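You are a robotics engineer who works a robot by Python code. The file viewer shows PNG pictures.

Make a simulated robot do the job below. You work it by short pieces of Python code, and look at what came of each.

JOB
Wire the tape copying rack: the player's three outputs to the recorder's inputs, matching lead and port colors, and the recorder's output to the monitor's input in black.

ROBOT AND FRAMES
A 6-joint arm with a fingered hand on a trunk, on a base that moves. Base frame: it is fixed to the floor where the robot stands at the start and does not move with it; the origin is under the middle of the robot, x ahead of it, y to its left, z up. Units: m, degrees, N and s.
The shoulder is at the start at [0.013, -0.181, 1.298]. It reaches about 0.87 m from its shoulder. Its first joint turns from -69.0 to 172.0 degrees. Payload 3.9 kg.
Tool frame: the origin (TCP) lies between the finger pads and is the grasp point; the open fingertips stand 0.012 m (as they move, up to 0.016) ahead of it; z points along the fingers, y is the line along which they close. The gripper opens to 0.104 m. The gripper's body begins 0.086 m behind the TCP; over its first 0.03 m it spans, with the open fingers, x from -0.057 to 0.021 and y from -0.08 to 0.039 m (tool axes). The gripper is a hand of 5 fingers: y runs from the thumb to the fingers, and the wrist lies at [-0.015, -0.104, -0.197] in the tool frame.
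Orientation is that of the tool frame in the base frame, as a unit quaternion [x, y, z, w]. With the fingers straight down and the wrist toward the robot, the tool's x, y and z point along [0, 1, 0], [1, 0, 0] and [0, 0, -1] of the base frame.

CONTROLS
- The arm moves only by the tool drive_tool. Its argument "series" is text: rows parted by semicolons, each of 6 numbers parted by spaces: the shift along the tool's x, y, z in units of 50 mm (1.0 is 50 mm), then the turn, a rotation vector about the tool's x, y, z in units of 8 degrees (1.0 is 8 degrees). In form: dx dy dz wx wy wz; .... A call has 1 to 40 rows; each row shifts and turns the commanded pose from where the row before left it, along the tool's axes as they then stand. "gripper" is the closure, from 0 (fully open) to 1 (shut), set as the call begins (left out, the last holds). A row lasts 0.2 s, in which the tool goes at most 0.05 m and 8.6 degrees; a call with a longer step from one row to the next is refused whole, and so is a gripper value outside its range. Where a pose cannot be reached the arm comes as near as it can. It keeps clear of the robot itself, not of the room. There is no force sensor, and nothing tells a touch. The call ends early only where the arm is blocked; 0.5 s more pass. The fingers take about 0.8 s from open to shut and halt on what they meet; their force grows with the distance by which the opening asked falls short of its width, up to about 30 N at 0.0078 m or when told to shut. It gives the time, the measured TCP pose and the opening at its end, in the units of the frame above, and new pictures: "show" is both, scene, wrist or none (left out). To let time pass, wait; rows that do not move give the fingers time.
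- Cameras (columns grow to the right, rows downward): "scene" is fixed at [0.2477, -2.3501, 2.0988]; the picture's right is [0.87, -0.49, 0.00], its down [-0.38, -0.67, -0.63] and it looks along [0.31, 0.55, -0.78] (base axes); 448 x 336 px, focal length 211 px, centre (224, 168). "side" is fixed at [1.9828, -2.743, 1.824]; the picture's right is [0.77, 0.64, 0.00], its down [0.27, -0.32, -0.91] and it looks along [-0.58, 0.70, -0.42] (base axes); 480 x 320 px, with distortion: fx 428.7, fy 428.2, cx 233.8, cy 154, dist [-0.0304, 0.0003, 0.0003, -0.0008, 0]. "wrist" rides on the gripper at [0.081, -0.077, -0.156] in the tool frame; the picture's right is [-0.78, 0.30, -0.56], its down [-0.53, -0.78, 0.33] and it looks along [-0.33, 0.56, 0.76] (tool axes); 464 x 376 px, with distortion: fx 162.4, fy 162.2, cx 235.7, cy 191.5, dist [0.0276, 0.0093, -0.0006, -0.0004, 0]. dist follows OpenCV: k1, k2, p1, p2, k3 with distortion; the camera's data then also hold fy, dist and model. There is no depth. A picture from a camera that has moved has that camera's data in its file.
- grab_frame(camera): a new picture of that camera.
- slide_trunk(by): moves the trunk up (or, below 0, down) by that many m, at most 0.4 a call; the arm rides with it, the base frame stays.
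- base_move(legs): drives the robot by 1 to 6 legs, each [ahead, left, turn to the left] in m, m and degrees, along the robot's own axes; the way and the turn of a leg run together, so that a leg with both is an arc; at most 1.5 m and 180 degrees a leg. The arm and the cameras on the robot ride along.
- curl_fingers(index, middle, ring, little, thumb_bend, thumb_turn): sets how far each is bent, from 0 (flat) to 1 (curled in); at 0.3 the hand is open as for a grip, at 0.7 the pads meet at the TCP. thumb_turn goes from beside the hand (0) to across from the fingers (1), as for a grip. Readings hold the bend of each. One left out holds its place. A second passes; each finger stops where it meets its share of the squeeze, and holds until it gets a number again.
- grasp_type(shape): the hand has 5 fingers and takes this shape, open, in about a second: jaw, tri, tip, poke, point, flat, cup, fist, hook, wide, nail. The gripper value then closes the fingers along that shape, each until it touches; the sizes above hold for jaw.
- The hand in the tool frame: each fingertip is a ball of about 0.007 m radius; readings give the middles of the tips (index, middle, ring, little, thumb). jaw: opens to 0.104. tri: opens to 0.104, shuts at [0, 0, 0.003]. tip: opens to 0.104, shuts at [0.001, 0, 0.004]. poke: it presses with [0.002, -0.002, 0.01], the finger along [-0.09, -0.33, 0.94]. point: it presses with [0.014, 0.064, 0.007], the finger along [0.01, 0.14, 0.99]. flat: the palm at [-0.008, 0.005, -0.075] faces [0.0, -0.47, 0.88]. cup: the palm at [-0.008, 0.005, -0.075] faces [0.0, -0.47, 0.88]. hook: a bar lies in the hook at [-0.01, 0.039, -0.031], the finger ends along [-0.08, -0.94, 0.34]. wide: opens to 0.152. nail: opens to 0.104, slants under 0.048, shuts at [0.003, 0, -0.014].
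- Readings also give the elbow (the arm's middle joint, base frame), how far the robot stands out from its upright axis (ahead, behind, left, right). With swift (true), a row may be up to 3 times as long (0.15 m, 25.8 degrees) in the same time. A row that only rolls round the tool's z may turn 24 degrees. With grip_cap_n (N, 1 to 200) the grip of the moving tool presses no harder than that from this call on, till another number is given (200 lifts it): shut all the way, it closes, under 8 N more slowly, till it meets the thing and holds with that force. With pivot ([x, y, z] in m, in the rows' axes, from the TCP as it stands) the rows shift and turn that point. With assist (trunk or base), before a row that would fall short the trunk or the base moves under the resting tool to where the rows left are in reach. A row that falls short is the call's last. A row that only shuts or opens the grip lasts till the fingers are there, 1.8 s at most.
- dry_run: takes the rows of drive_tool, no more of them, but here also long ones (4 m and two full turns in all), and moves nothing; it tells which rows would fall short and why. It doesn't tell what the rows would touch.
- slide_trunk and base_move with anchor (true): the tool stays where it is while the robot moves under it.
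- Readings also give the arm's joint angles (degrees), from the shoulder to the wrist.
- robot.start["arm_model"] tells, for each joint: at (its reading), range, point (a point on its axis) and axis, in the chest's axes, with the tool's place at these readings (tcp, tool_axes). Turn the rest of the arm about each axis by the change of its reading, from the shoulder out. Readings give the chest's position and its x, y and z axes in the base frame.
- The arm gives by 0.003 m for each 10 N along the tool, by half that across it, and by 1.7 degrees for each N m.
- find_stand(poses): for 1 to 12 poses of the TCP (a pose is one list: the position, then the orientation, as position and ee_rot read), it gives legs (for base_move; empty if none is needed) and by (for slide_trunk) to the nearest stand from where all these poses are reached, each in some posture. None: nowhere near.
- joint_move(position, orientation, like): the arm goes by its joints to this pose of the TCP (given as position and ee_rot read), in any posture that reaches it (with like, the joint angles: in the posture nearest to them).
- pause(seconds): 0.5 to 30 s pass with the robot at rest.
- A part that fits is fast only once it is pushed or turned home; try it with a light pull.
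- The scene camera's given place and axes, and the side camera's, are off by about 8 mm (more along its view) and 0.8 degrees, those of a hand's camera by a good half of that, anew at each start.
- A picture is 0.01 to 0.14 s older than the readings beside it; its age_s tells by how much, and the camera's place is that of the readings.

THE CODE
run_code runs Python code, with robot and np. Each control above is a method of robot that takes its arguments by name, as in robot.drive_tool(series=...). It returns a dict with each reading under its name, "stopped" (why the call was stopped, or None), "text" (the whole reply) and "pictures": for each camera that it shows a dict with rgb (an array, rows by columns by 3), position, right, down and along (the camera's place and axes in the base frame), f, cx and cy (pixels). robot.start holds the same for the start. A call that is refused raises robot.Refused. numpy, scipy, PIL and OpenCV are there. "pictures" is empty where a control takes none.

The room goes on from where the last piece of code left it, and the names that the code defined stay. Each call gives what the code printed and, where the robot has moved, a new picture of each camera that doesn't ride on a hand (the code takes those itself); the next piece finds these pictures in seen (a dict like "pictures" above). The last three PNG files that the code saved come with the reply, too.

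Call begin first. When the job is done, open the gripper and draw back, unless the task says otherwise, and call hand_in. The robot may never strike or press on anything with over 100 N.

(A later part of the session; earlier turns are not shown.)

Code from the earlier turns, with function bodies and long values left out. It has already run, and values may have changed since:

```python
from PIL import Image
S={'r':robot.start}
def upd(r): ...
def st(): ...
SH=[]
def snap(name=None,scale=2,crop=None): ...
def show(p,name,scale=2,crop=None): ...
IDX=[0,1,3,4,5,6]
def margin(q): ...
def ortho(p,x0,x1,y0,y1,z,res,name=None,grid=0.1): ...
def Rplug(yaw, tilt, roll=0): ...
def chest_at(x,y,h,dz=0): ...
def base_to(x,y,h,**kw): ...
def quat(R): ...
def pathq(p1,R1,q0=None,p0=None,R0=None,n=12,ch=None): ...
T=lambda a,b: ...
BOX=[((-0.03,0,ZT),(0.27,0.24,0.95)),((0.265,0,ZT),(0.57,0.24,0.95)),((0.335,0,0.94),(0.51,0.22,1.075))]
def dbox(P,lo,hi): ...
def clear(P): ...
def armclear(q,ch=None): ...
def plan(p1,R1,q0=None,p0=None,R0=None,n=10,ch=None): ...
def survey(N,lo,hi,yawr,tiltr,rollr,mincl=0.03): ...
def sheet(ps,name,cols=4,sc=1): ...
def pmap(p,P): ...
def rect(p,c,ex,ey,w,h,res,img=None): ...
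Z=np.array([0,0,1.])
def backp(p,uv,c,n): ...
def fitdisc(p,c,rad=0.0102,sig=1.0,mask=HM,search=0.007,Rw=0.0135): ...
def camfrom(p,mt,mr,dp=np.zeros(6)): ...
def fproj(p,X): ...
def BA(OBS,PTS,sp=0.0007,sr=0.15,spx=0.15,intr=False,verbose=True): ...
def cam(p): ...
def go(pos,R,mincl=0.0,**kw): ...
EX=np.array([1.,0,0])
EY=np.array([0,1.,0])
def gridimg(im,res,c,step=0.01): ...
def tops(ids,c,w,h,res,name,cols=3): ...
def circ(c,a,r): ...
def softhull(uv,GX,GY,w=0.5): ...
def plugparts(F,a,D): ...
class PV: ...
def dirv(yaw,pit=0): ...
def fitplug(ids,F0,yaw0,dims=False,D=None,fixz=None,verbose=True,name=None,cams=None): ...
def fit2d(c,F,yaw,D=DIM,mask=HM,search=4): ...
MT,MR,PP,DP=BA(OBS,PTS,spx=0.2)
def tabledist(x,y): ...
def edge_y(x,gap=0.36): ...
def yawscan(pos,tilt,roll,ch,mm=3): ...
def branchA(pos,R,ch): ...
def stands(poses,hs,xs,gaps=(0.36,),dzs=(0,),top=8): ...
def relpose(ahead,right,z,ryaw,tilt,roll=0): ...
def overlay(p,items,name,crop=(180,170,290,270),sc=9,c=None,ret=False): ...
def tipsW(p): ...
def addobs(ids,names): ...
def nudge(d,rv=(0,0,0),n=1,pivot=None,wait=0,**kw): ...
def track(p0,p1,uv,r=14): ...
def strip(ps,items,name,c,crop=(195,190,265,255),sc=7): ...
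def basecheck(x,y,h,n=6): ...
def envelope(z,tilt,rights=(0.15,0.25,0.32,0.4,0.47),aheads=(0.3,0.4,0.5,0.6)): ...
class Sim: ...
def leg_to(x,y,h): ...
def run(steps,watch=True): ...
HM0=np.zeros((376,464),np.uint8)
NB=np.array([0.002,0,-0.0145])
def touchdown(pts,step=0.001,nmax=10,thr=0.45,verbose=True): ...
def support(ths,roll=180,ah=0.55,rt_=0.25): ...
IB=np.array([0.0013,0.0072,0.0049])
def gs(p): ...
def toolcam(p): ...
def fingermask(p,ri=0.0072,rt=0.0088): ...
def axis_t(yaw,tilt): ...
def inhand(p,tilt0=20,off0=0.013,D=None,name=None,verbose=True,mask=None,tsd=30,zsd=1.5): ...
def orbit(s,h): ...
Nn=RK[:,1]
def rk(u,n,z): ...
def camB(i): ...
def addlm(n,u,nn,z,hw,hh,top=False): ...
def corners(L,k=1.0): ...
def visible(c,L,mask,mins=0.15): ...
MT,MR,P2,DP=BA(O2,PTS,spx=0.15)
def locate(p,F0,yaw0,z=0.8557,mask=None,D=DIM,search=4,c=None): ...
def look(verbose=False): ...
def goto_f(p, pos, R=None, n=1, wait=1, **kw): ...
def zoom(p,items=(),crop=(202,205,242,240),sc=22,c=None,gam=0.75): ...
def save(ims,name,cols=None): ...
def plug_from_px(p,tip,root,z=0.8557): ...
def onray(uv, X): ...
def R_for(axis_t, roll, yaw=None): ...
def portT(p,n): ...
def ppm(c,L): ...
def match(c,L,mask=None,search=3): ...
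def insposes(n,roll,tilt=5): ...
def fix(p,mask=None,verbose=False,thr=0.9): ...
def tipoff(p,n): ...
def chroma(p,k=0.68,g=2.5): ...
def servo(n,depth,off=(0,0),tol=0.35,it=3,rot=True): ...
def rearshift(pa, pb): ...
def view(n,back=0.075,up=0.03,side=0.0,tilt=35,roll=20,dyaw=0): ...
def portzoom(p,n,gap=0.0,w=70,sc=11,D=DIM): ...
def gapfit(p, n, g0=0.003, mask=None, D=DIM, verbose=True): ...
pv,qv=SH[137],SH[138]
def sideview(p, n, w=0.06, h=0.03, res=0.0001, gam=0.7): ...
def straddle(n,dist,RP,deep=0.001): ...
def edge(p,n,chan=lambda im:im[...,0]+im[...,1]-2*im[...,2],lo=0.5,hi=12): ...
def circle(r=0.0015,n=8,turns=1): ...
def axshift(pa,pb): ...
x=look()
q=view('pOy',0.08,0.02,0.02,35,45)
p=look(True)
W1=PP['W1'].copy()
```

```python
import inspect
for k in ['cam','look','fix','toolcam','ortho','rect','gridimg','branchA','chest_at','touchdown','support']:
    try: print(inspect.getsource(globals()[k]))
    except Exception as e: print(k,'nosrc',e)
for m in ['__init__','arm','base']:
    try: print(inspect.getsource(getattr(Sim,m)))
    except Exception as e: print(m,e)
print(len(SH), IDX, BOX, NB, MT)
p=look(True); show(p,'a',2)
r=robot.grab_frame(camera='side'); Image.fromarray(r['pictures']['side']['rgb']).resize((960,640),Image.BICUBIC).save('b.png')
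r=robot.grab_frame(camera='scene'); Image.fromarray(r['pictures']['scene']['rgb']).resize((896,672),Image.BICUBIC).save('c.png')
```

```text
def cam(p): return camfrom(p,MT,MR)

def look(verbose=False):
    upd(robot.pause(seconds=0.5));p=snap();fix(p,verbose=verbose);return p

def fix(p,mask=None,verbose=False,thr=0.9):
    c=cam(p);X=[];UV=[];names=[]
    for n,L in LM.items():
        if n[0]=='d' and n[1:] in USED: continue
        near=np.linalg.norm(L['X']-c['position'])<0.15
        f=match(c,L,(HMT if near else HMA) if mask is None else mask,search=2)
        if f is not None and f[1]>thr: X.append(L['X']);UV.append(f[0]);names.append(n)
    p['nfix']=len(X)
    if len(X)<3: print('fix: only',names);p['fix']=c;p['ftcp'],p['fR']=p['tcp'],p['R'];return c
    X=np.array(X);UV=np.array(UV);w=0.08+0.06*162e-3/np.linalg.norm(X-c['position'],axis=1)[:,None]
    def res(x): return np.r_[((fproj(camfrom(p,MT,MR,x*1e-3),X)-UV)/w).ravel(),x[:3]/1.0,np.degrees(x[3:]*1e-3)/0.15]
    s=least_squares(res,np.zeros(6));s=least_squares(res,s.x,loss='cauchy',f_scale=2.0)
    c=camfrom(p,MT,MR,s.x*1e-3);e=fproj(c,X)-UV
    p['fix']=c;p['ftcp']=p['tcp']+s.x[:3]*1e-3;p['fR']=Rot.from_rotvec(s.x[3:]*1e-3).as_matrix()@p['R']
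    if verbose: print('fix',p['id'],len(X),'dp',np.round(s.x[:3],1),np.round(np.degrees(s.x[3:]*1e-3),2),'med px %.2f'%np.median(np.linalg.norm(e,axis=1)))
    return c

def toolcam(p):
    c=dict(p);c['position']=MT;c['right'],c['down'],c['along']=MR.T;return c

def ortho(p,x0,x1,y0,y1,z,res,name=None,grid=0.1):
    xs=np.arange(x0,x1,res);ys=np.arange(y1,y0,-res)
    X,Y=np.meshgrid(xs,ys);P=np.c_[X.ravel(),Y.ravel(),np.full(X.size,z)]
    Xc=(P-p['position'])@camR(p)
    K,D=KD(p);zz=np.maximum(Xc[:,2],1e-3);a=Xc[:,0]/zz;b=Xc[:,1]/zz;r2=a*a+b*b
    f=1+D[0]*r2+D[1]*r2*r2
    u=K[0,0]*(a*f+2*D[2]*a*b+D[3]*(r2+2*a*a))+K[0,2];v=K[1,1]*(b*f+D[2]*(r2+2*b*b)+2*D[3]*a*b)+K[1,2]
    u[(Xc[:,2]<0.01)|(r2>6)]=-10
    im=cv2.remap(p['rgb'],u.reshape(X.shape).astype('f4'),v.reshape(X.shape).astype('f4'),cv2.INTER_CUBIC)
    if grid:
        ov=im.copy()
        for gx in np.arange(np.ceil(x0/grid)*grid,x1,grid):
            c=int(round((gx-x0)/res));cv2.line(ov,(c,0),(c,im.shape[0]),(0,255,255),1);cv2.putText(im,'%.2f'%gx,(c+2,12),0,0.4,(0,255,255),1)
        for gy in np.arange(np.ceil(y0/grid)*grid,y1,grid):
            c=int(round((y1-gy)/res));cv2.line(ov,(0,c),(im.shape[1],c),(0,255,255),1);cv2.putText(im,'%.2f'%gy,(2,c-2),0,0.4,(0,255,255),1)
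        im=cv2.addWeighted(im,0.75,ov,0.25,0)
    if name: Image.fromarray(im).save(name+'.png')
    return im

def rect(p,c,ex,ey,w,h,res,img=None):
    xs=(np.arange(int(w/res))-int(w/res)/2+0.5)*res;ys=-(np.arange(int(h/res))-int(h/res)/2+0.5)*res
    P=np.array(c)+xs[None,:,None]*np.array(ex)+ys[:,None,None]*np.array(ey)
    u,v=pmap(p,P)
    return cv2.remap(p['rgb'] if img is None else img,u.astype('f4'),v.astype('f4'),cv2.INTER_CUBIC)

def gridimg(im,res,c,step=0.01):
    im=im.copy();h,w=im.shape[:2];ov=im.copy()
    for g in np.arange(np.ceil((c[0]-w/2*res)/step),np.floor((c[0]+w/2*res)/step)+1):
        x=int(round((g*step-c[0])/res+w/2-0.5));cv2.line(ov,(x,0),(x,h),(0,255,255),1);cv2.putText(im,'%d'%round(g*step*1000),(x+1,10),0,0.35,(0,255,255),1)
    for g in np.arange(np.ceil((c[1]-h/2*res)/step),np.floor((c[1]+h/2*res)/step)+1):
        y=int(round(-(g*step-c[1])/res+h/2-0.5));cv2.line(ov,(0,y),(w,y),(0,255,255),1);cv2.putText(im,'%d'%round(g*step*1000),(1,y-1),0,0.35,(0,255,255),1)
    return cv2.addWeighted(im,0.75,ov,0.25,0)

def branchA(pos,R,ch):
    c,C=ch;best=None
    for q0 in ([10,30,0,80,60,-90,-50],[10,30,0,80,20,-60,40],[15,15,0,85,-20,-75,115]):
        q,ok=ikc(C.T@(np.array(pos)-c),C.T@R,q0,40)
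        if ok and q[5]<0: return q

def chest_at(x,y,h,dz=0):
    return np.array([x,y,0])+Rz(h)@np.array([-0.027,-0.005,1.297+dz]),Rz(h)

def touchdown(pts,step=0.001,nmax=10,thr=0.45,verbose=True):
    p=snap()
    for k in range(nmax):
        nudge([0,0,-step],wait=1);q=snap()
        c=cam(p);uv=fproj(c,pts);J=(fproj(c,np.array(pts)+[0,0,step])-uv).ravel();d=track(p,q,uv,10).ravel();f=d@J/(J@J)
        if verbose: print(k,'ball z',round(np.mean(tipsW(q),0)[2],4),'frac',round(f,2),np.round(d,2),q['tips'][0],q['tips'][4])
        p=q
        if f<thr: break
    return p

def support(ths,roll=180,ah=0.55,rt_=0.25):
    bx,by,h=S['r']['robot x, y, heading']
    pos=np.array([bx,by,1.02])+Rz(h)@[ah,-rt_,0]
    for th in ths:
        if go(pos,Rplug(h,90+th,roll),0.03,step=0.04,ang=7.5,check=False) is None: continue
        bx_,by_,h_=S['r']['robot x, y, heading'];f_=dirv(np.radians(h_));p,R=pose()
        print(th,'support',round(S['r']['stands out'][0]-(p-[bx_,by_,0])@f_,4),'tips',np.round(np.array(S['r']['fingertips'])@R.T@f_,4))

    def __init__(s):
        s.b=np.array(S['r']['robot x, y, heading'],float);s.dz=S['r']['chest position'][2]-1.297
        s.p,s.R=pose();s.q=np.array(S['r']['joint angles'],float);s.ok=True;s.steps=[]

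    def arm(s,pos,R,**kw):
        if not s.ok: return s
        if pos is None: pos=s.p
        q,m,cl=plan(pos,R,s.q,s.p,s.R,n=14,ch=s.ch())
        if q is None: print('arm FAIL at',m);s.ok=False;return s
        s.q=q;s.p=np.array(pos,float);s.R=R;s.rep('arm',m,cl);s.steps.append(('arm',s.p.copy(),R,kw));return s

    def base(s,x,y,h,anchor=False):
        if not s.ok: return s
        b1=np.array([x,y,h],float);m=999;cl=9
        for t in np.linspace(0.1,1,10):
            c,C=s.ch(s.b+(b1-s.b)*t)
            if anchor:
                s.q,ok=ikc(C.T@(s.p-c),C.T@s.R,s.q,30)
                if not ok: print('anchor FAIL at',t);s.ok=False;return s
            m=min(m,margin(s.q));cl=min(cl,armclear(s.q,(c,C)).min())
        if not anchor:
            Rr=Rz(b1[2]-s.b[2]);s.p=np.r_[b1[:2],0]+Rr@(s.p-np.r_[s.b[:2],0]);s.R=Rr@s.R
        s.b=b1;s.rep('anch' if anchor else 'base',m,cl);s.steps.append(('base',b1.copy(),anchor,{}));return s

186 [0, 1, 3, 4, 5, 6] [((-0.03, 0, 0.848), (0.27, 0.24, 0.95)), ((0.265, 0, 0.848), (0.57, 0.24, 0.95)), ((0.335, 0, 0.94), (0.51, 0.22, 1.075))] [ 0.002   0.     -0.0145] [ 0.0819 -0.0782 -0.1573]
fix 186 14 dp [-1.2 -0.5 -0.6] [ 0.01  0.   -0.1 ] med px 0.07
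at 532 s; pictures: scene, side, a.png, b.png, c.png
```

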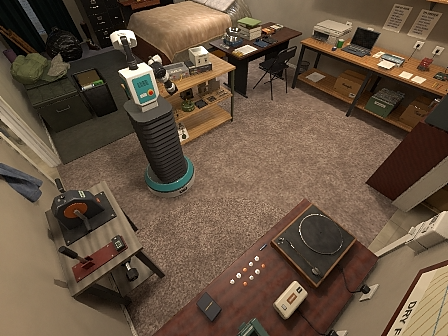

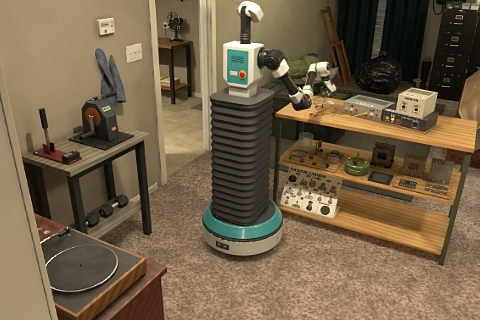

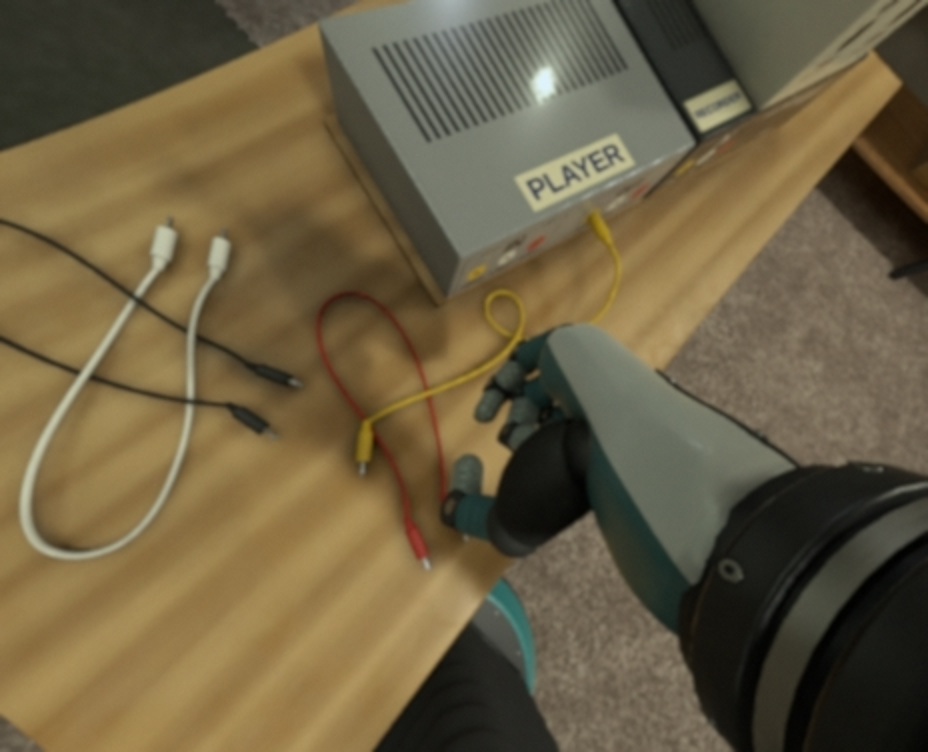

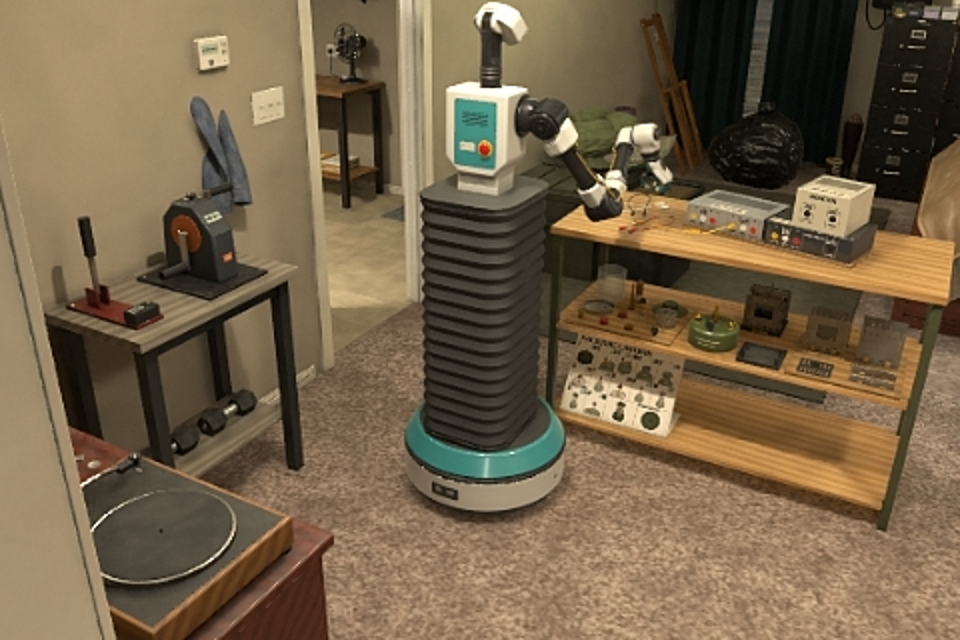

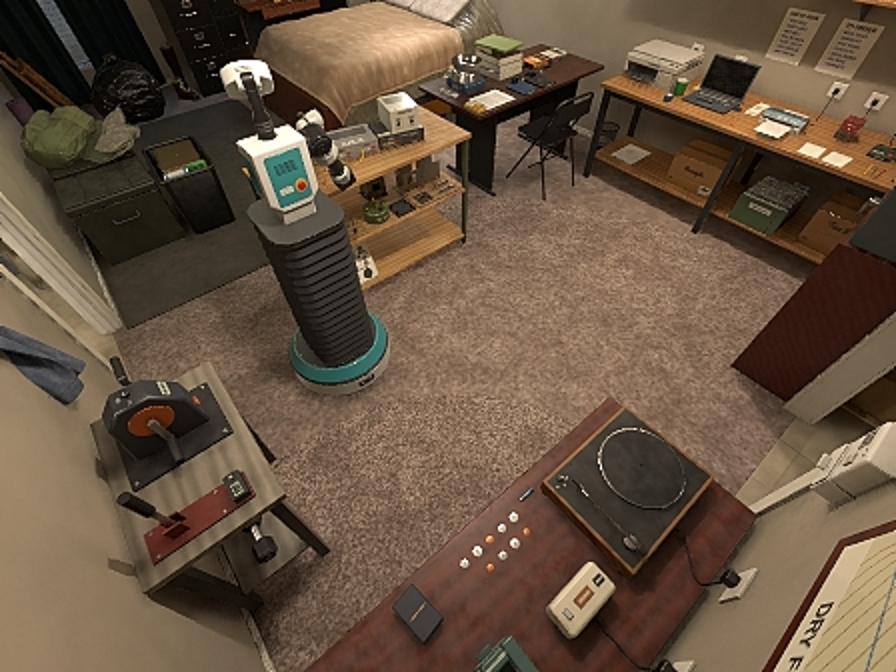

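```python
im=ortho(p['fix'],0.35,1.15,-0.36,0.26,0.853,0.0008,'a',0.05)
for i in range(len(SH)):
    q=SH[i]
    if i<14 or i>178: print(i,np.round(q['tcp'],3),q['base'],np.round(cam(q)['position'],3))
```

```text
0 [ 0.403 -0.263  1.054] [-0.0008, 0.0007, -0.2] [ 0.325 -0.181  1.212]
1 [ 0.403 -0.263  1.054] [-0.0008, 0.0007, -0.2] [ 0.325 -0.181  1.212]
2 [ 0.403 -0.263  1.054] [-0.0008, 0.0007, -0.2] [ 0.325 -0.181  1.212]
3 [ 0.403 -0.263  1.054] [-0.0008, 0.0007, -0.2] [ 0.325 -0.182  1.212]
4 [ 0.402 -0.264  1.095] [-0.0008, 0.0007, -0.2] [ 0.306 -0.205  1.253]
5 [ 0.607 -1.113  1.094] [0.1999, -0.8493, 0.2] [ 0.529 -1.032  1.251]
6 [ 0.972 -0.522  1.094] [0.7502, -0.9477, 95.6] [ 0.898 -0.609  1.251]
7 [ 1.051 -0.52   1.031] [0.7502, -0.9477, 95.6] [ 1.05  -0.616  1.2  ]
8 [ 1.032 -0.299  1.03 ] [0.7306, -0.7267, 95.4] [ 1.03  -0.394  1.199]
9 [ 1.034 -0.235  0.93 ] [0.7306, -0.7266, 95.4] [ 1.175 -0.243  1.063]
10 [ 1.145 -0.181  0.993] [0.7306, -0.7266, 95.4] [ 1.276 -0.223  1.13 ]
11 [ 1.011 -0.199  1.001] [0.7306, -0.7266, 95.4] [ 1.053 -0.219  1.189]
12 [ 0.997 -0.191  0.97 ] [0.7306, -0.7266, 95.4] [ 0.974 -0.226  1.16 ]
13 [ 1.083 -0.194  0.937] [0.7306, -0.7266, 95.4] [ 1.169 -0.298  1.075]
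179 [ 0.961 -0.084  0.884] [0.5981, -0.7259, 99.6] [ 0.905 -0.012  1.054]
180 [ 0.962 -0.083  0.883] [0.598, -0.726, 99.6] [ 0.905 -0.011  1.054]
181 [ 0.961 -0.085  0.883] [0.598, -0.7259, 99.6] [ 0.904 -0.013  1.054]
182 [ 0.959 -0.084  0.883] [0.598, -0.7259, 99.6] [ 0.902 -0.012  1.054]
183 [ 0.952 -0.107  0.917] [0.598, -0.7259, 99.6] [ 0.922 -0.107  1.109]
184 [ 0.967 -0.141  0.907] [0.598, -0.7259, 99.6] [ 1.034 -0.169  1.086]
185 [ 0.699 -0.169  0.982] [0.4175, -0.7048, 100.0] [ 0.667 -0.142  1.171]
186 [ 0.699 -0.169  0.982] [0.4175, -0.7048, 100.0] [ 0.667 -0.142  1.171]
at 532 s; pictures: a.png
```

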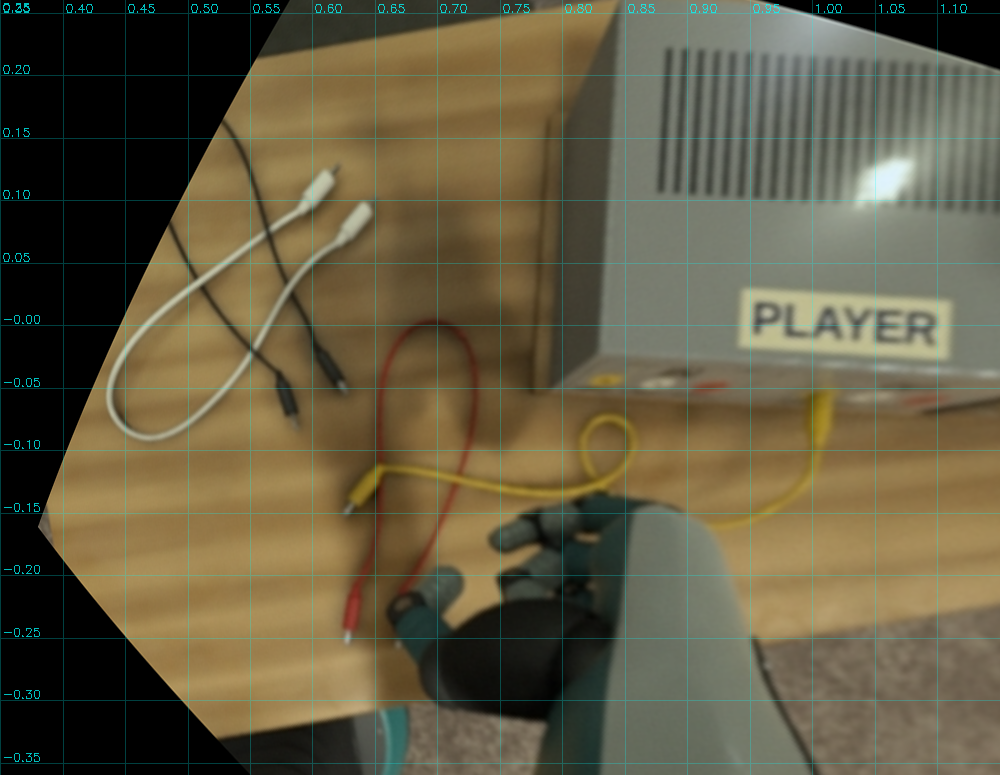

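```python
upd(robot.grasp_type(shape='poke'))
print(S['r']['fingertips'])
R=Rplug(95,5,0)
r=go(np.array([0.655,-0.19,0.92])-R@IB,R,-0.03)
p=look(True);st()
show(p,'a',2)
Image.fromarray(gridimg(rect(p['fix'],[0.67,-0.2,0.8557],EX,EY,0.2,0.16,0.0002),0.0002,[0.67,-0.2])).save('b.png')
```

```text
[[0.0019, 0.007, 0.0058], [-0.0092, -0.0036, -0.045], [-0.025, -0.006, -0.0533], [-0.0371, -0.0086, -0.056], [0.0098, 0.0004, -0.0389]]
fix 187 12 dp [-0.1  1.1  0.2] [-0.03 -0.07 -0.05] med px 0.05
t 535.6 pos [0.6469, -0.1925, 0.9222] q [0.674, 0.737, 0.032, -0.032] w 0.0 J [22.3, -3.8, 0.0, 89.2, -43.0, -105.2, 84.0] elbow [0.547, -0.5162, 1.0027]
at 536 s; pictures: scene, side, a.png, b.png
```

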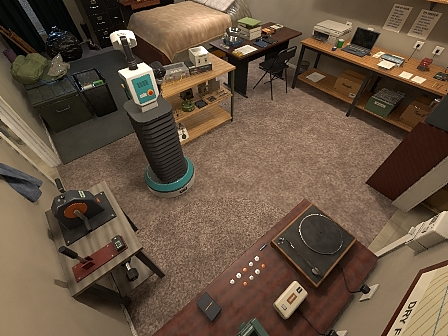

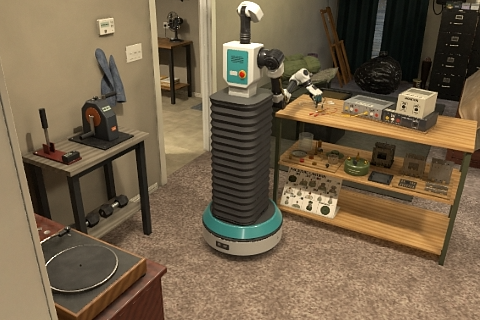

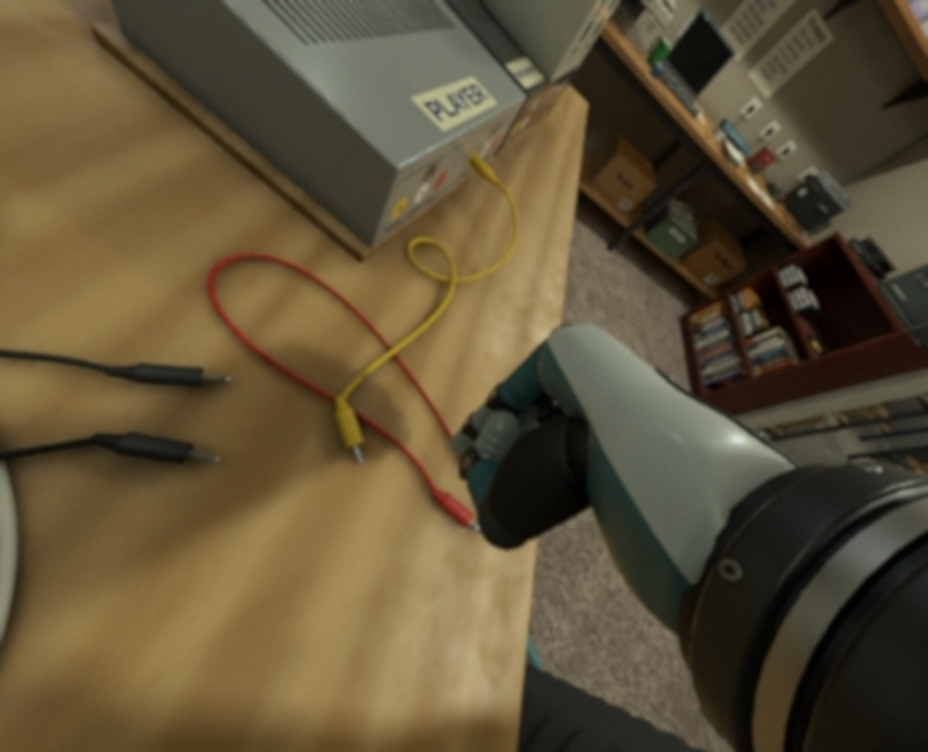

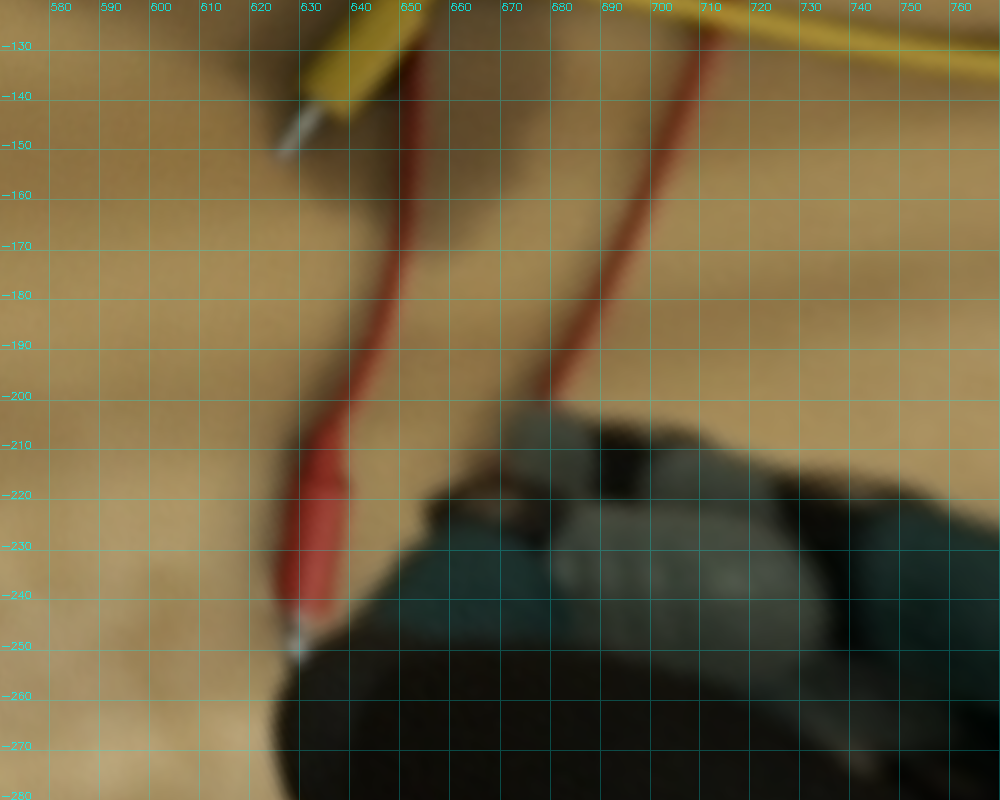

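```python
r=go(np.array([0.675,-0.255,0.895])-R@IB,R,-0.04)
p=look(True);st()
Image.fromarray(gridimg(rect(p['fix'],[0.67,-0.2,0.8557],EX,EY,0.2,0.16,0.0002),0.0002,[0.67,-0.2])).save('b.png')
```

```text
fix 188 9 dp [-0.6  0.4 -0.2] [-0.02  0.07 -0.27] med px 0.08
t 537.3 pos [0.6686, -0.2573, 0.9007] q [0.674, 0.737, 0.028, -0.032] w 0.0 J [10.4, -2.6, 0.0, 102.0, -41.7, -106.0, 83.0] elbow [0.5669, -0.5784, 0.9756]
at 537 s; pictures: scene, side, b.png
```

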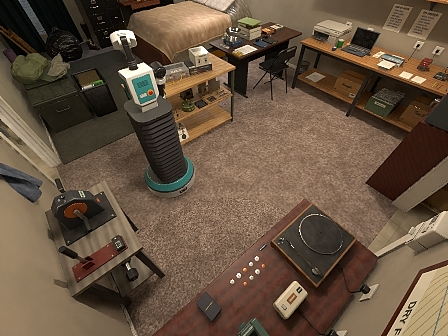

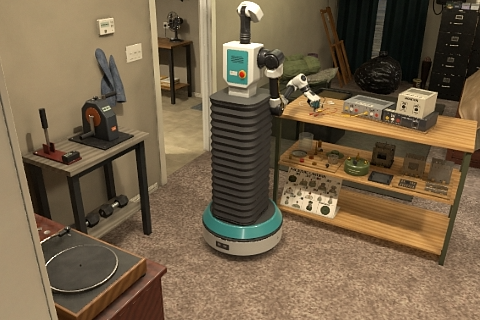

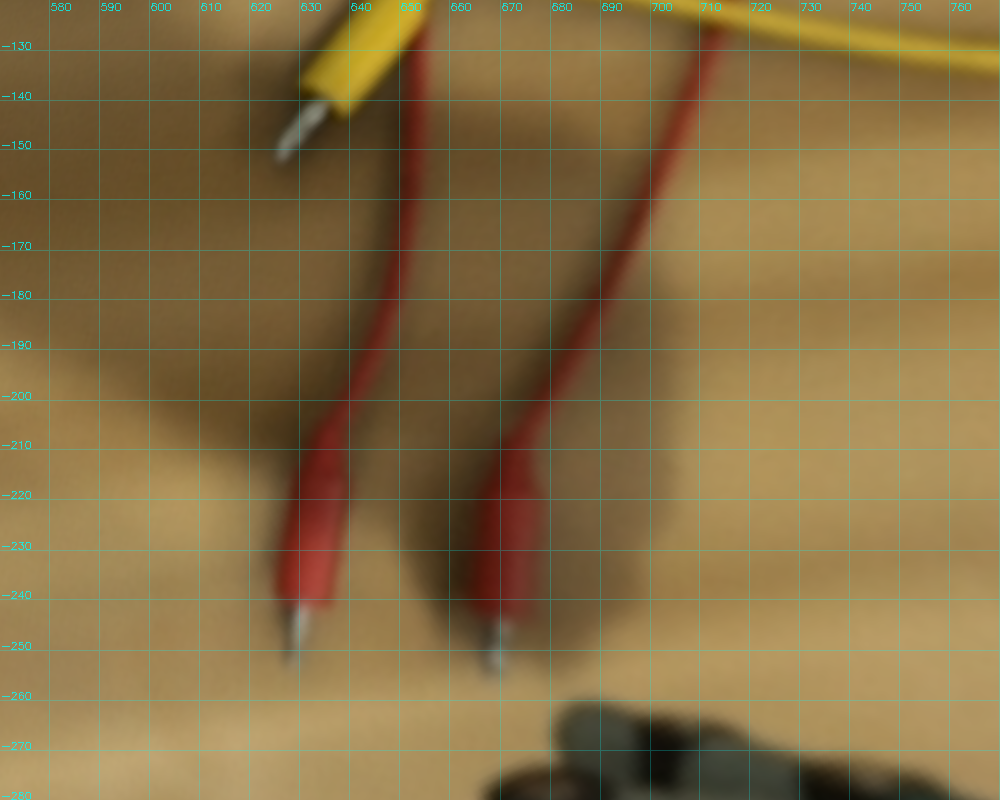

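```python
def poke(a,b,R,mid=None):
    a=np.r_[a,0.8595];b=np.r_[b,0.8595]
    if go(a+[0,0,0.025]-R@IB,R,-0.05) is None: return
    p=look(True)
    goto_f(p,a-p['fR']@IB,n=3,wait=1)
    p1=snap()
    nudge(b-a,n=int(np.ceil(np.linalg.norm(b-a)/0.005)),wait=1)
    p2=snap()
    nudge(-(b-a)/np.linalg.norm(b-a)*0.003+[0,0,0.03],n=2)
    return p1,p2
ps=poke([0.651,-0.228],[0.692,-0.226],R)
r=go(np.array([0.70,-0.262,0.895])-R@IB,R,-0.04)
p=look(True);st()
Image.fromarray(gridimg(rect(p['fix'],[0.67,-0.2,0.8557],EX,EY,0.2,0.16,0.0002),0.0002,[0.67,-0.2])).save('b.png')
```

```text
fix 189 6 dp [-1.2  0.8 -0. ] [-0.01  0.01  0.02] med px 0.11
fix 192 10 dp [0.5 0.8 0.1] [ 0.01  0.07 -0.13] med px 0.11
t 544.7 pos [0.6911, -0.2646, 0.9] q [0.675, 0.736, 0.031, -0.032] w 0.0 J [8.3, 1.6, 0.0, 104.4, -37.7, -106.6, 83.6] elbow [0.5921, -0.5882, 0.9722]
at 545 s; pictures: scene, side, b.png
```

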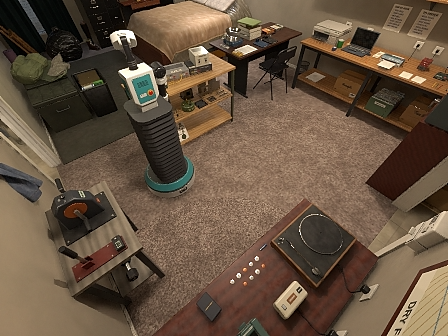

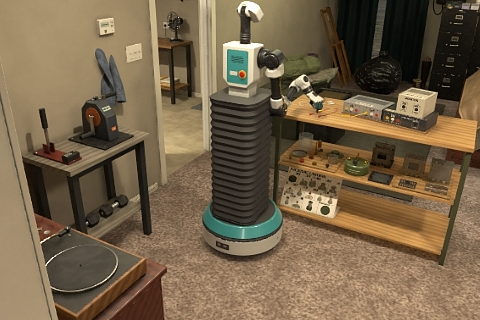

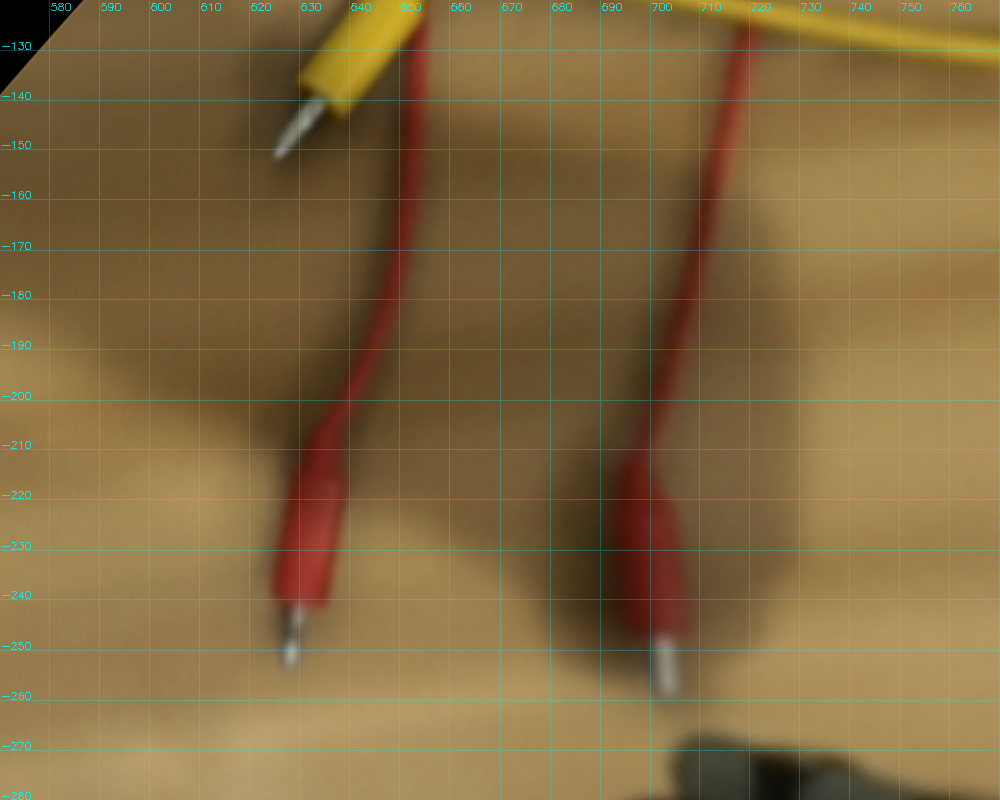

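```python
def gp(c,yaw,tilt=5,z=0.8574):
    R=Rplug(yaw,tilt);return np.r_[c[:2],z]-R@NB,R
print('pick');o=stands([gp([0.701,-0.234],96)],range(80,135,10),np.arange(0.35,0.75,0.05),top=5)
for yw in (225,240,255):
    print('set',yw);o=stands([gp([1.07,-0.155],yw)],range(90,180,10),np.arange(0.6,1.2,0.05),top=4)
for yw in (45,60,75):
    print('regrip+ins',yw);o=stands([gp([1.07,-0.155],yw)]+insposes('rIr',0),range(70,130,5),np.arange(0.5,0.9,0.04),top=4)
```

```text
pick
(25, 90, 0.35, -0.722, 0, [[18, 2, 79, -34, -88, 84]], 0.108)
(21, 100, 0.35, -0.722, 0, [[10, 14, 88, -23, -94, 91]], 0.108)
(19, 100, 0.4, -0.713, 0, [[10, 7, 90, -31, -96, 90]], 0.105)
(19, 100, 0.45, -0.705, 0, [[10, -2, 90, -39, -96, 90]], 0.104)
(18, 90, 0.4, -0.713, 0, [[17, -5, 81, -41, -89, 84]], 0.107)
set 225
(48, 100, 0.75, -0.654, 0, [[5, 43, 89, 70, -67, -38]], 0.066)
(47, 100, 0.7, -0.663, 0, [[9, 47, 79, 76, -68, -46]], 0.066)
(46, 100, 0.8, -0.646, 0, [[3, 38, 97, 61, -69, -32]], 0.066)
(43, 100, 0.65, -0.671, 0, [[16, 48, 66, 79, -72, -57]], 0.066)
set 240
(47, 110, 0.7, -0.663, 0, [[-6, 63, 76, 101, -62, -63]], 0.039)
(44, 110, 0.65, -0.671, 0, [[4, 61, 61, 100, -71, -73]], 0.039)
(42, 110, 0.75, -0.654, 0, [[-10, 62, 88, 95, -57, -53]], 0.039)
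(41, 110, 0.8, -0.646, 0, [[-11, 58, 97, 86, -56, -43]], 0.039)
set 255
(43, 110, 0.8, -0.646, 0, [[-2, 54, 90, 88, -72, -60]], 0.01)
(42, 110, 0.85, -0.637, 0, [[-2, 48, 97, 80, -73, -53]], 0.01)
(41, 110, 0.75, -0.654, 0, [[0, 57, 80, 93, -74, -69]], 0.01)
(39, 110, 0.9, -0.629, 0, [[-1, 40, 102, 71, -76, -47]], 0.01)
regrip+ins 45
(14, 90, 0.66, -0.67, 0, [[48, 7, 29, -26, -98, 131], [49, 17, 31, -26, -72, 89], [33, 20, 58, -20, -84, 86]], 0.027)
(14, 100, 0.62, -0.676, 0, [[39, 21, 39, -15, -101, 129], [42, 31, 36, -14, -73, 88], [23, 36, 62, -4, -84, 91]], 0.027)
(13, 110, 0.58, -0.683, 0, [[28, 36, 45, 1, -102, 131], [32, 46, 35, 1, -70, 89], [5, 55, 64, 18, -79, 101]], 0.027)
(12, 85, 0.7, -0.663, 0, [[50, -1, 27, -31, -98, 134], [49, 9, 34, -31, -75, 90], [35, 10, 59, -28, -86, 85]], 0.027)
regrip+ins 60
(18, 85, 0.7, -0.663, 0, [[40, -2, 43, -36, -97, 118], [49, 9, 34, -31, -75, 90], [35, 10, 59, -28, -86, 85]], 0.027)
(16, 90, 0.66, -0.67, 0, [[39, 7, 45, -30, -96, 116], [49, 17, 31, -26, -72, 89], [33, 20, 58, -20, -84, 86]], 0.027)
(16, 100, 0.62, -0.676, 0, [[31, 22, 53, -16, -99, 117], [42, 31, 36, -14, -73, 88], [23, 36, 62, -4, -84, 91]], 0.027)
(16, 110, 0.58, -0.683, 0, [[18, 38, 59, 2, -99, 122], [32, 46, 35, 1, -70, 89], [5, 55, 64, 18, -79, 101]], 0.027)
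regrip+ins 75
(21, 115, 0.58, -0.683, 0, [[-2, 49, 75, 17, -94, 123], [18, 53, 44, 13, -73, 94], [-16, 67, 70, 34, -74, 114]], 0.027)
(20, 90, 0.7, -0.663, 0, [[30, 3, 61, -34, -95, 103], [43, 14, 43, -26, -80, 89], [30, 16, 65, -22, -89, 87]], 0.027)
(20, 95, 0.66, -0.67, 0, [[27, 13, 63, -25, -95, 104], [42, 23, 41, -20, -77, 89], [27, 26, 64, -13, -88, 89]], 0.027)
(20, 100, 0.62, -0.676, 0, [[24, 23, 64, -16, -95, 105], [42, 31, 36, -14, -73, 88], [23, 36, 62, -4, -84, 91]], 0.027)
at 545 s; pictures: none, as the robot has not moved
```

```python
nudge([0,0,0.03],n=2)
upd(robot.grasp_type(shape='nail'))
upd(robot.drive_tool(series='0 0 0 0 0 0',gripper=0.78,grip_cap_n=5))
pos,R=gp([0.701,-0.236],96,z=0.885)
go(pos,R,-0.05)
p=look(True);st();print(gs(p))
F,yw=locate(p,[0.7025,-0.2465,0.8557],-84,mask=np.maximum(HM0,fingermask(p)))
im=overlay(p,[(F,dirv(np.radians(yw)))],'a',crop=(180,170,290,270),sc=8,c=p['fix'])
s=Sim()
s.arm(*gp([0.701,-0.234],96,z=0.885)).arm(*gp([0.76,-0.235],140,z=0.89)).arm(*gp([0.82,-0.225],180,z=0.915)).base(0.55,-0.686,110,True).base(0.70,-0.661,110).arm(*gp([1.07,-0.155],240,z=0.92)).arm(*gp([1.07,-0.155],240))
```

```text
fix 193 9 dp [-0.8 -0.1 -0.3] [-0.07 -0.1  -0.11] med px 0.11
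t 550.2 pos [0.7016, -0.2366, 0.8715] q [0.671, 0.74, 0.027, -0.033] w 0.0229 J [10.6, 3.7, 0.0, 96.0, -34.3, -101.7, 86.9] elbow [0.6007, -0.5739, 0.9793]
('gap 38.1', [0.0024, 0.0189, -0.0146], [0.003, -0.0192, -0.0152])
F [ 0.7023 -0.2429  0.8557] yaw -69.5 rms 6.3 frac 0.74
arm m 14 cl -0.01 [  10    4   95  -34 -101   87] tcp [ 0.701 -0.235  0.87 ] base [  0.418  -0.705 100.   ] gap 0.36 ahead/right [0.41 0.36]
arm m 17 cl -0.009 [ -7  29 110   0 -78  62] tcp [ 0.761 -0.235  0.875] base [  0.418  -0.705 100.   ] gap 0.36 ahead/right [0.4  0.42]
arm m 32 cl -0.003 [-25  70 106  45 -38  40] tcp [ 0.821 -0.225  0.9  ] base [  0.418  -0.705 100.   ] gap 0.36 ahead/right [0.4  0.48]
anchor FAIL at 0.2
at 550 s; pictures: scene, side, a.png
```

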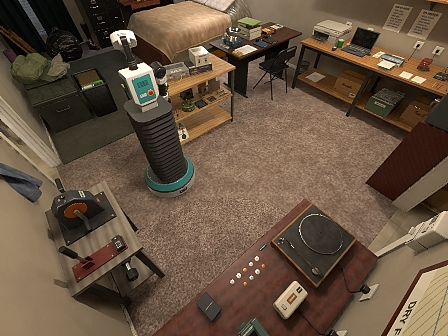

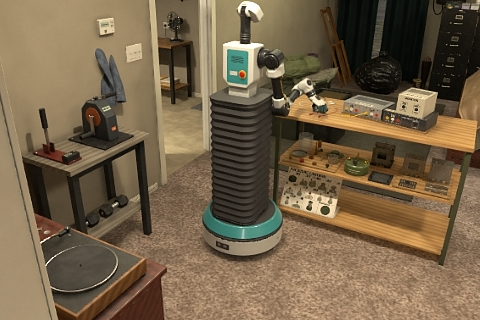

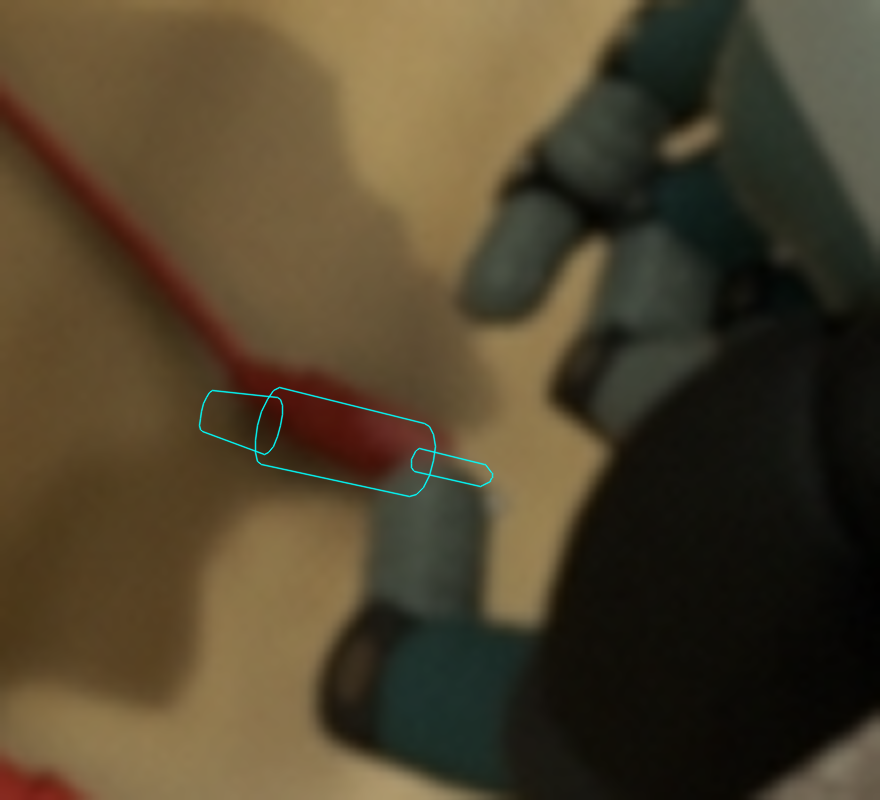

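```python
F=np.array([0.7025,-0.2465,0.8557]);yw=-84
overlay(p,[(F,dirv(np.radians(yw)))],'a',crop=(180,170,290,270),sc=6,c=p['fix'])
s=Sim()
s.arm(*gp([0.701,-0.234],96,z=0.885)).arm(*gp([0.76,-0.225],140,z=0.895)).base(0.50,-0.76,100,True).arm(*gp([0.80,-0.215],185,z=0.915)).base(0.70,-0.73,100).arm(*gp([1.03,-0.18],215,z=0.92)).base(0.72,-0.665,110,True).arm(*gp([1.07,-0.155],240,z=0.90)).arm(*gp([1.07,-0.155],240))
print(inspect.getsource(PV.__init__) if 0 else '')
```

```text
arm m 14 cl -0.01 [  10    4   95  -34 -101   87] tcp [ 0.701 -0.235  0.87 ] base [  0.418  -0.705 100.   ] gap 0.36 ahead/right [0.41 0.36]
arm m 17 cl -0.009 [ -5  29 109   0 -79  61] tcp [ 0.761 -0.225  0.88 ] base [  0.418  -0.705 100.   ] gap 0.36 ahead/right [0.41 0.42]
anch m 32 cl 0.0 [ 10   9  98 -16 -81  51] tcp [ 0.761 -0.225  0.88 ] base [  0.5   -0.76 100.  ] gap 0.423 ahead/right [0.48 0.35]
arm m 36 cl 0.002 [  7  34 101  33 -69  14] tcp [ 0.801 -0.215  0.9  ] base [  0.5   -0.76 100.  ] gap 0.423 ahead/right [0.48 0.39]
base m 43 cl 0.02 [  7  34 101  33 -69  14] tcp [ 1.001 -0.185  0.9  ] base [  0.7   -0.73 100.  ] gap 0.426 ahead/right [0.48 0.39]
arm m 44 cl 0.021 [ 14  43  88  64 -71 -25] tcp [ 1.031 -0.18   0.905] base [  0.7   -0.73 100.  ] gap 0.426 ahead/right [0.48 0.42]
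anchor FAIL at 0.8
at 550 s; pictures: a.png
```

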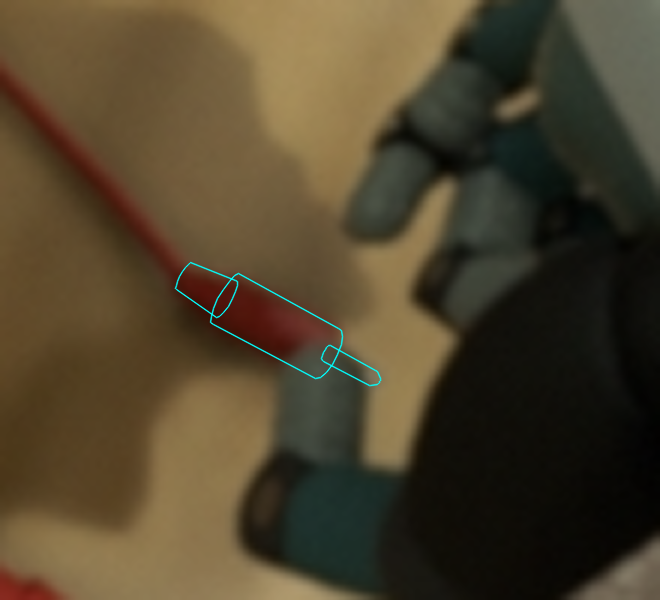

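```python
def pick(c,tyaw,tilt=5,lift=0.008):
    # c: point between the finger balls (xy); last picture must be a look() from the hover pose
    p=SH[-1];R=Rplug(tyaw,tilt)
    goto_f(p,np.r_[c[:2],0.866]-R@NB,R,n=3,wait=1);p=look(True)
    print('hover err',np.round((p['ftcp']+p['fR']@NB-np.r_[c[:2],0.866])*1e3,1))
    goto_f(p,np.r_[c[:2],0.8555]-p['fR']@NB,None,n=4,wait=1);p1=snap()
    upd(robot.drive_tool(series='0 0 0 0 0 0',gripper=1,grip_cap_n=5));upd(robot.pause(seconds=0.5));p2=snap();print(gs(p2))
    nudge([0,0,lift+0.002],n=2,wait=1);p3=snap();print(gs(p3))
    return p1,p2,p3
def firm(caps=(10,20,30)):
    for c in caps:
        upd(robot.drive_tool(series='0 0 0 0 0 0;0 0 0 0 0 0',gripper=1,grip_cap_n=c));p=snap();print(c,gs(p))
    return p
ps=pick(F-dirv(np.radians(yw))*0.012,96)
save([zoom(q,crop=(195,185,275,255),sc=5) for q in ps],'a')
```

```text
fix 194 6 dp [-1.   0.4  0. ] [-0.    0.02 -0.17] med px 0.12
hover err [-0.6  0.4  0.9]
('gap 22.8', [0.0042, 0.01, -0.0155], [0.0023, -0.0127, -0.0157])
('gap 21.8', [0.003, 0.0093, -0.0144], [0.002, -0.0125, -0.0146])
at 555 s; pictures: scene, side, a.png
```

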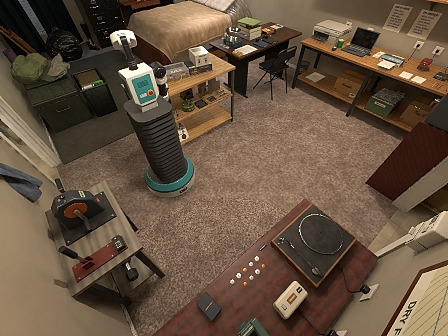

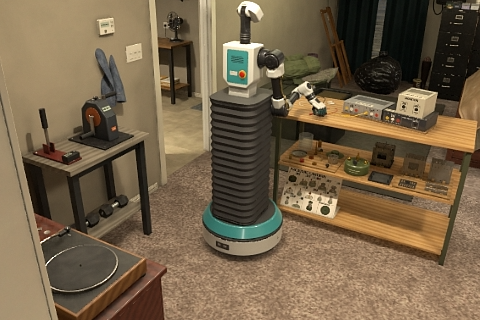

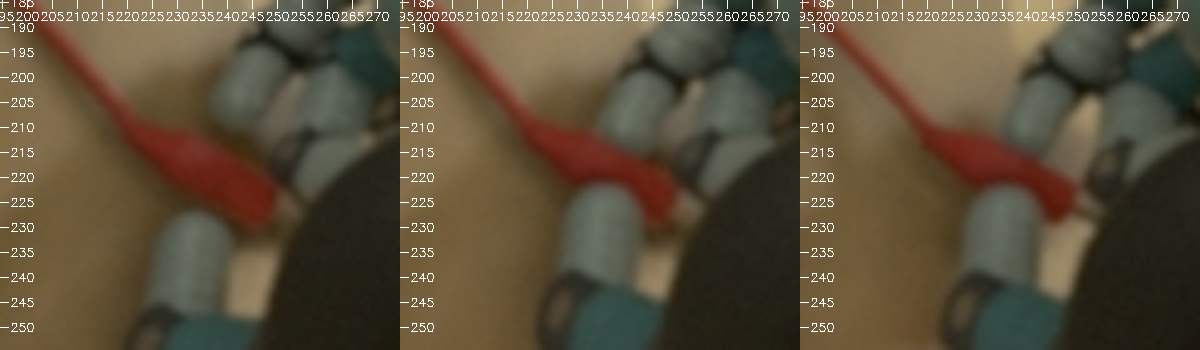

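```python
p=firm((10,20))
s=Sim()
s.arm(*gp([0.701,-0.234],96,z=0.88)).arm(*gp([0.76,-0.225],140,z=0.89)).base(0.50,-0.76,100,True).arm(*gp([0.80,-0.215],185,z=0.915)).base(0.70,-0.73,100).arm(*gp([1.04,-0.175],225,z=0.92)).base(0.76,-0.68,104,True).arm(*gp([1.07,-0.155],238,z=0.90)).arm(*gp([1.07,-0.155],238))
save([zoom(p,crop=(195,185,275,255),sc=6)],'a')
```

```text
10 ('gap 22.1', [0.0055, 0.0089, -0.014], [0.0035, -0.013, -0.0158])
20 ('gap 19.2', [0.0036, 0.0079, -0.0141], [0.0018, -0.0112, -0.0149])
arm m 15 cl -0.028 [  10    4   95  -34 -100   88] tcp [ 0.701 -0.235  0.865] base [  0.418  -0.705 100.   ] gap 0.36 ahead/right [0.41 0.36]
arm m 18 cl -0.014 [ -5  28 109   0 -78  61] tcp [ 0.761 -0.225  0.875] base [  0.418  -0.705 100.   ] gap 0.36 ahead/right [0.41 0.42]
anch m 32 cl -0.005 [ 10   9  98 -16 -80  51] tcp [ 0.761 -0.225  0.875] base [  0.5   -0.76 100.  ] gap 0.423 ahead/right [0.48 0.35]
arm m 35 cl -0.003 [  7  34 101  33 -69  14] tcp [ 0.801 -0.215  0.9  ] base [  0.5   -0.76 100.  ] gap 0.423 ahead/right [0.48 0.39]
base m 43 cl 0.02 [  7  34 101  33 -69  14] tcp [ 1.001 -0.185  0.9  ] base [  0.7   -0.73 100.  ] gap 0.426 ahead/right [0.48 0.39]
arm m 37 cl 0.021 [ 20  43  80  69 -78 -40] tcp [ 1.041 -0.174  0.905] base [  0.7   -0.73 100.  ] gap 0.426 ahead/right [0.49 0.43]
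anch m 38 cl 0.025 [ -2  55 104  73 -62 -22] tcp [ 1.041 -0.174  0.905] base [  0.76  -0.68 104.  ] gap 0.387 ahead/right [0.42 0.39]
arm m 40 cl 0.005 [ 10  49  86  79 -75 -47] tcp [ 1.07  -0.154  0.885] base [  0.76  -0.68 104.  ] gap 0.387 ahead/right [0.43 0.43]
arm m 40 cl -0.03 [ 11  44  80  76 -74 -53] tcp [ 1.07  -0.154  0.843] base [  0.76  -0.68 104.  ] gap 0.387 ahead/right [0.43 0.43]
at 557 s; pictures: scene, side, a.png
```

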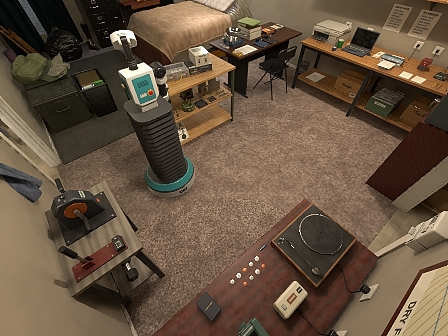

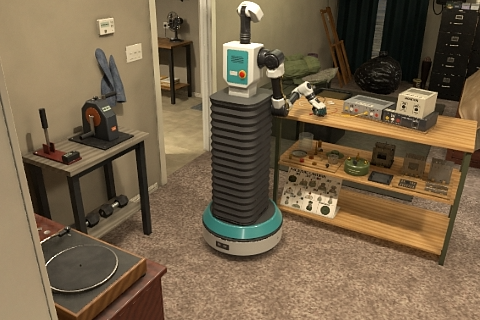

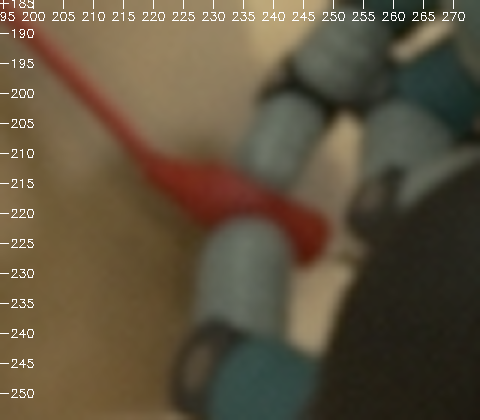

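```python
def run(steps,watch=True,mincl=-0.035):
    ps=[]
    for k,A_,B_,kw in steps:
        if k=='arm':
            r=go(A_,B_,mincl,**{'step':0.02,'ang':5,**kw})
            if r is None: break
        else:
            r=upd(robot.base_move(legs=[leg_to(*A_)],anchor=bool(B_)))
        t=np.array(r['fingertips'])
        print(k,r['time'],r['position'],r['robot x, y, heading'],'gap %.1f'%(1e3*(t[0,1]-t[4,1])),np.round(r['joint angles']).astype(int))
        ps.append(snap())
        if r.get('stopped'): break
        if watch and t[0,1]-t[4,1]<0.0168: print('LOST GRIP?');break
    return ps
steps=s.steps
ps=run(steps[:4]);sheet(ps,'a',2,1)
```

```text
arm 557.7 [0.7019, -0.2352, 0.8657] [0.4175, -0.7048, 100.0] gap 19.1 [  10    4    0   95  -34 -100   87]
arm 559.8 [0.7603, -0.2263, 0.8762] [0.4175, -0.7048, 100.0] gap 19.1 [ -4  28   0 109  -1 -80  60]
base 562.6 [0.7609, -0.2254, 0.8753] [0.4994, -0.7636, 99.7] gap 20.4 [ 11   9   0  98 -16 -81  51]
arm 564.9 [0.8025, -0.2142, 0.9001] [0.4993, -0.7636, 99.7] gap 20.4 [  8  34   0 102  32 -70  14]
at 565 s; pictures: scene, side, a.png
```

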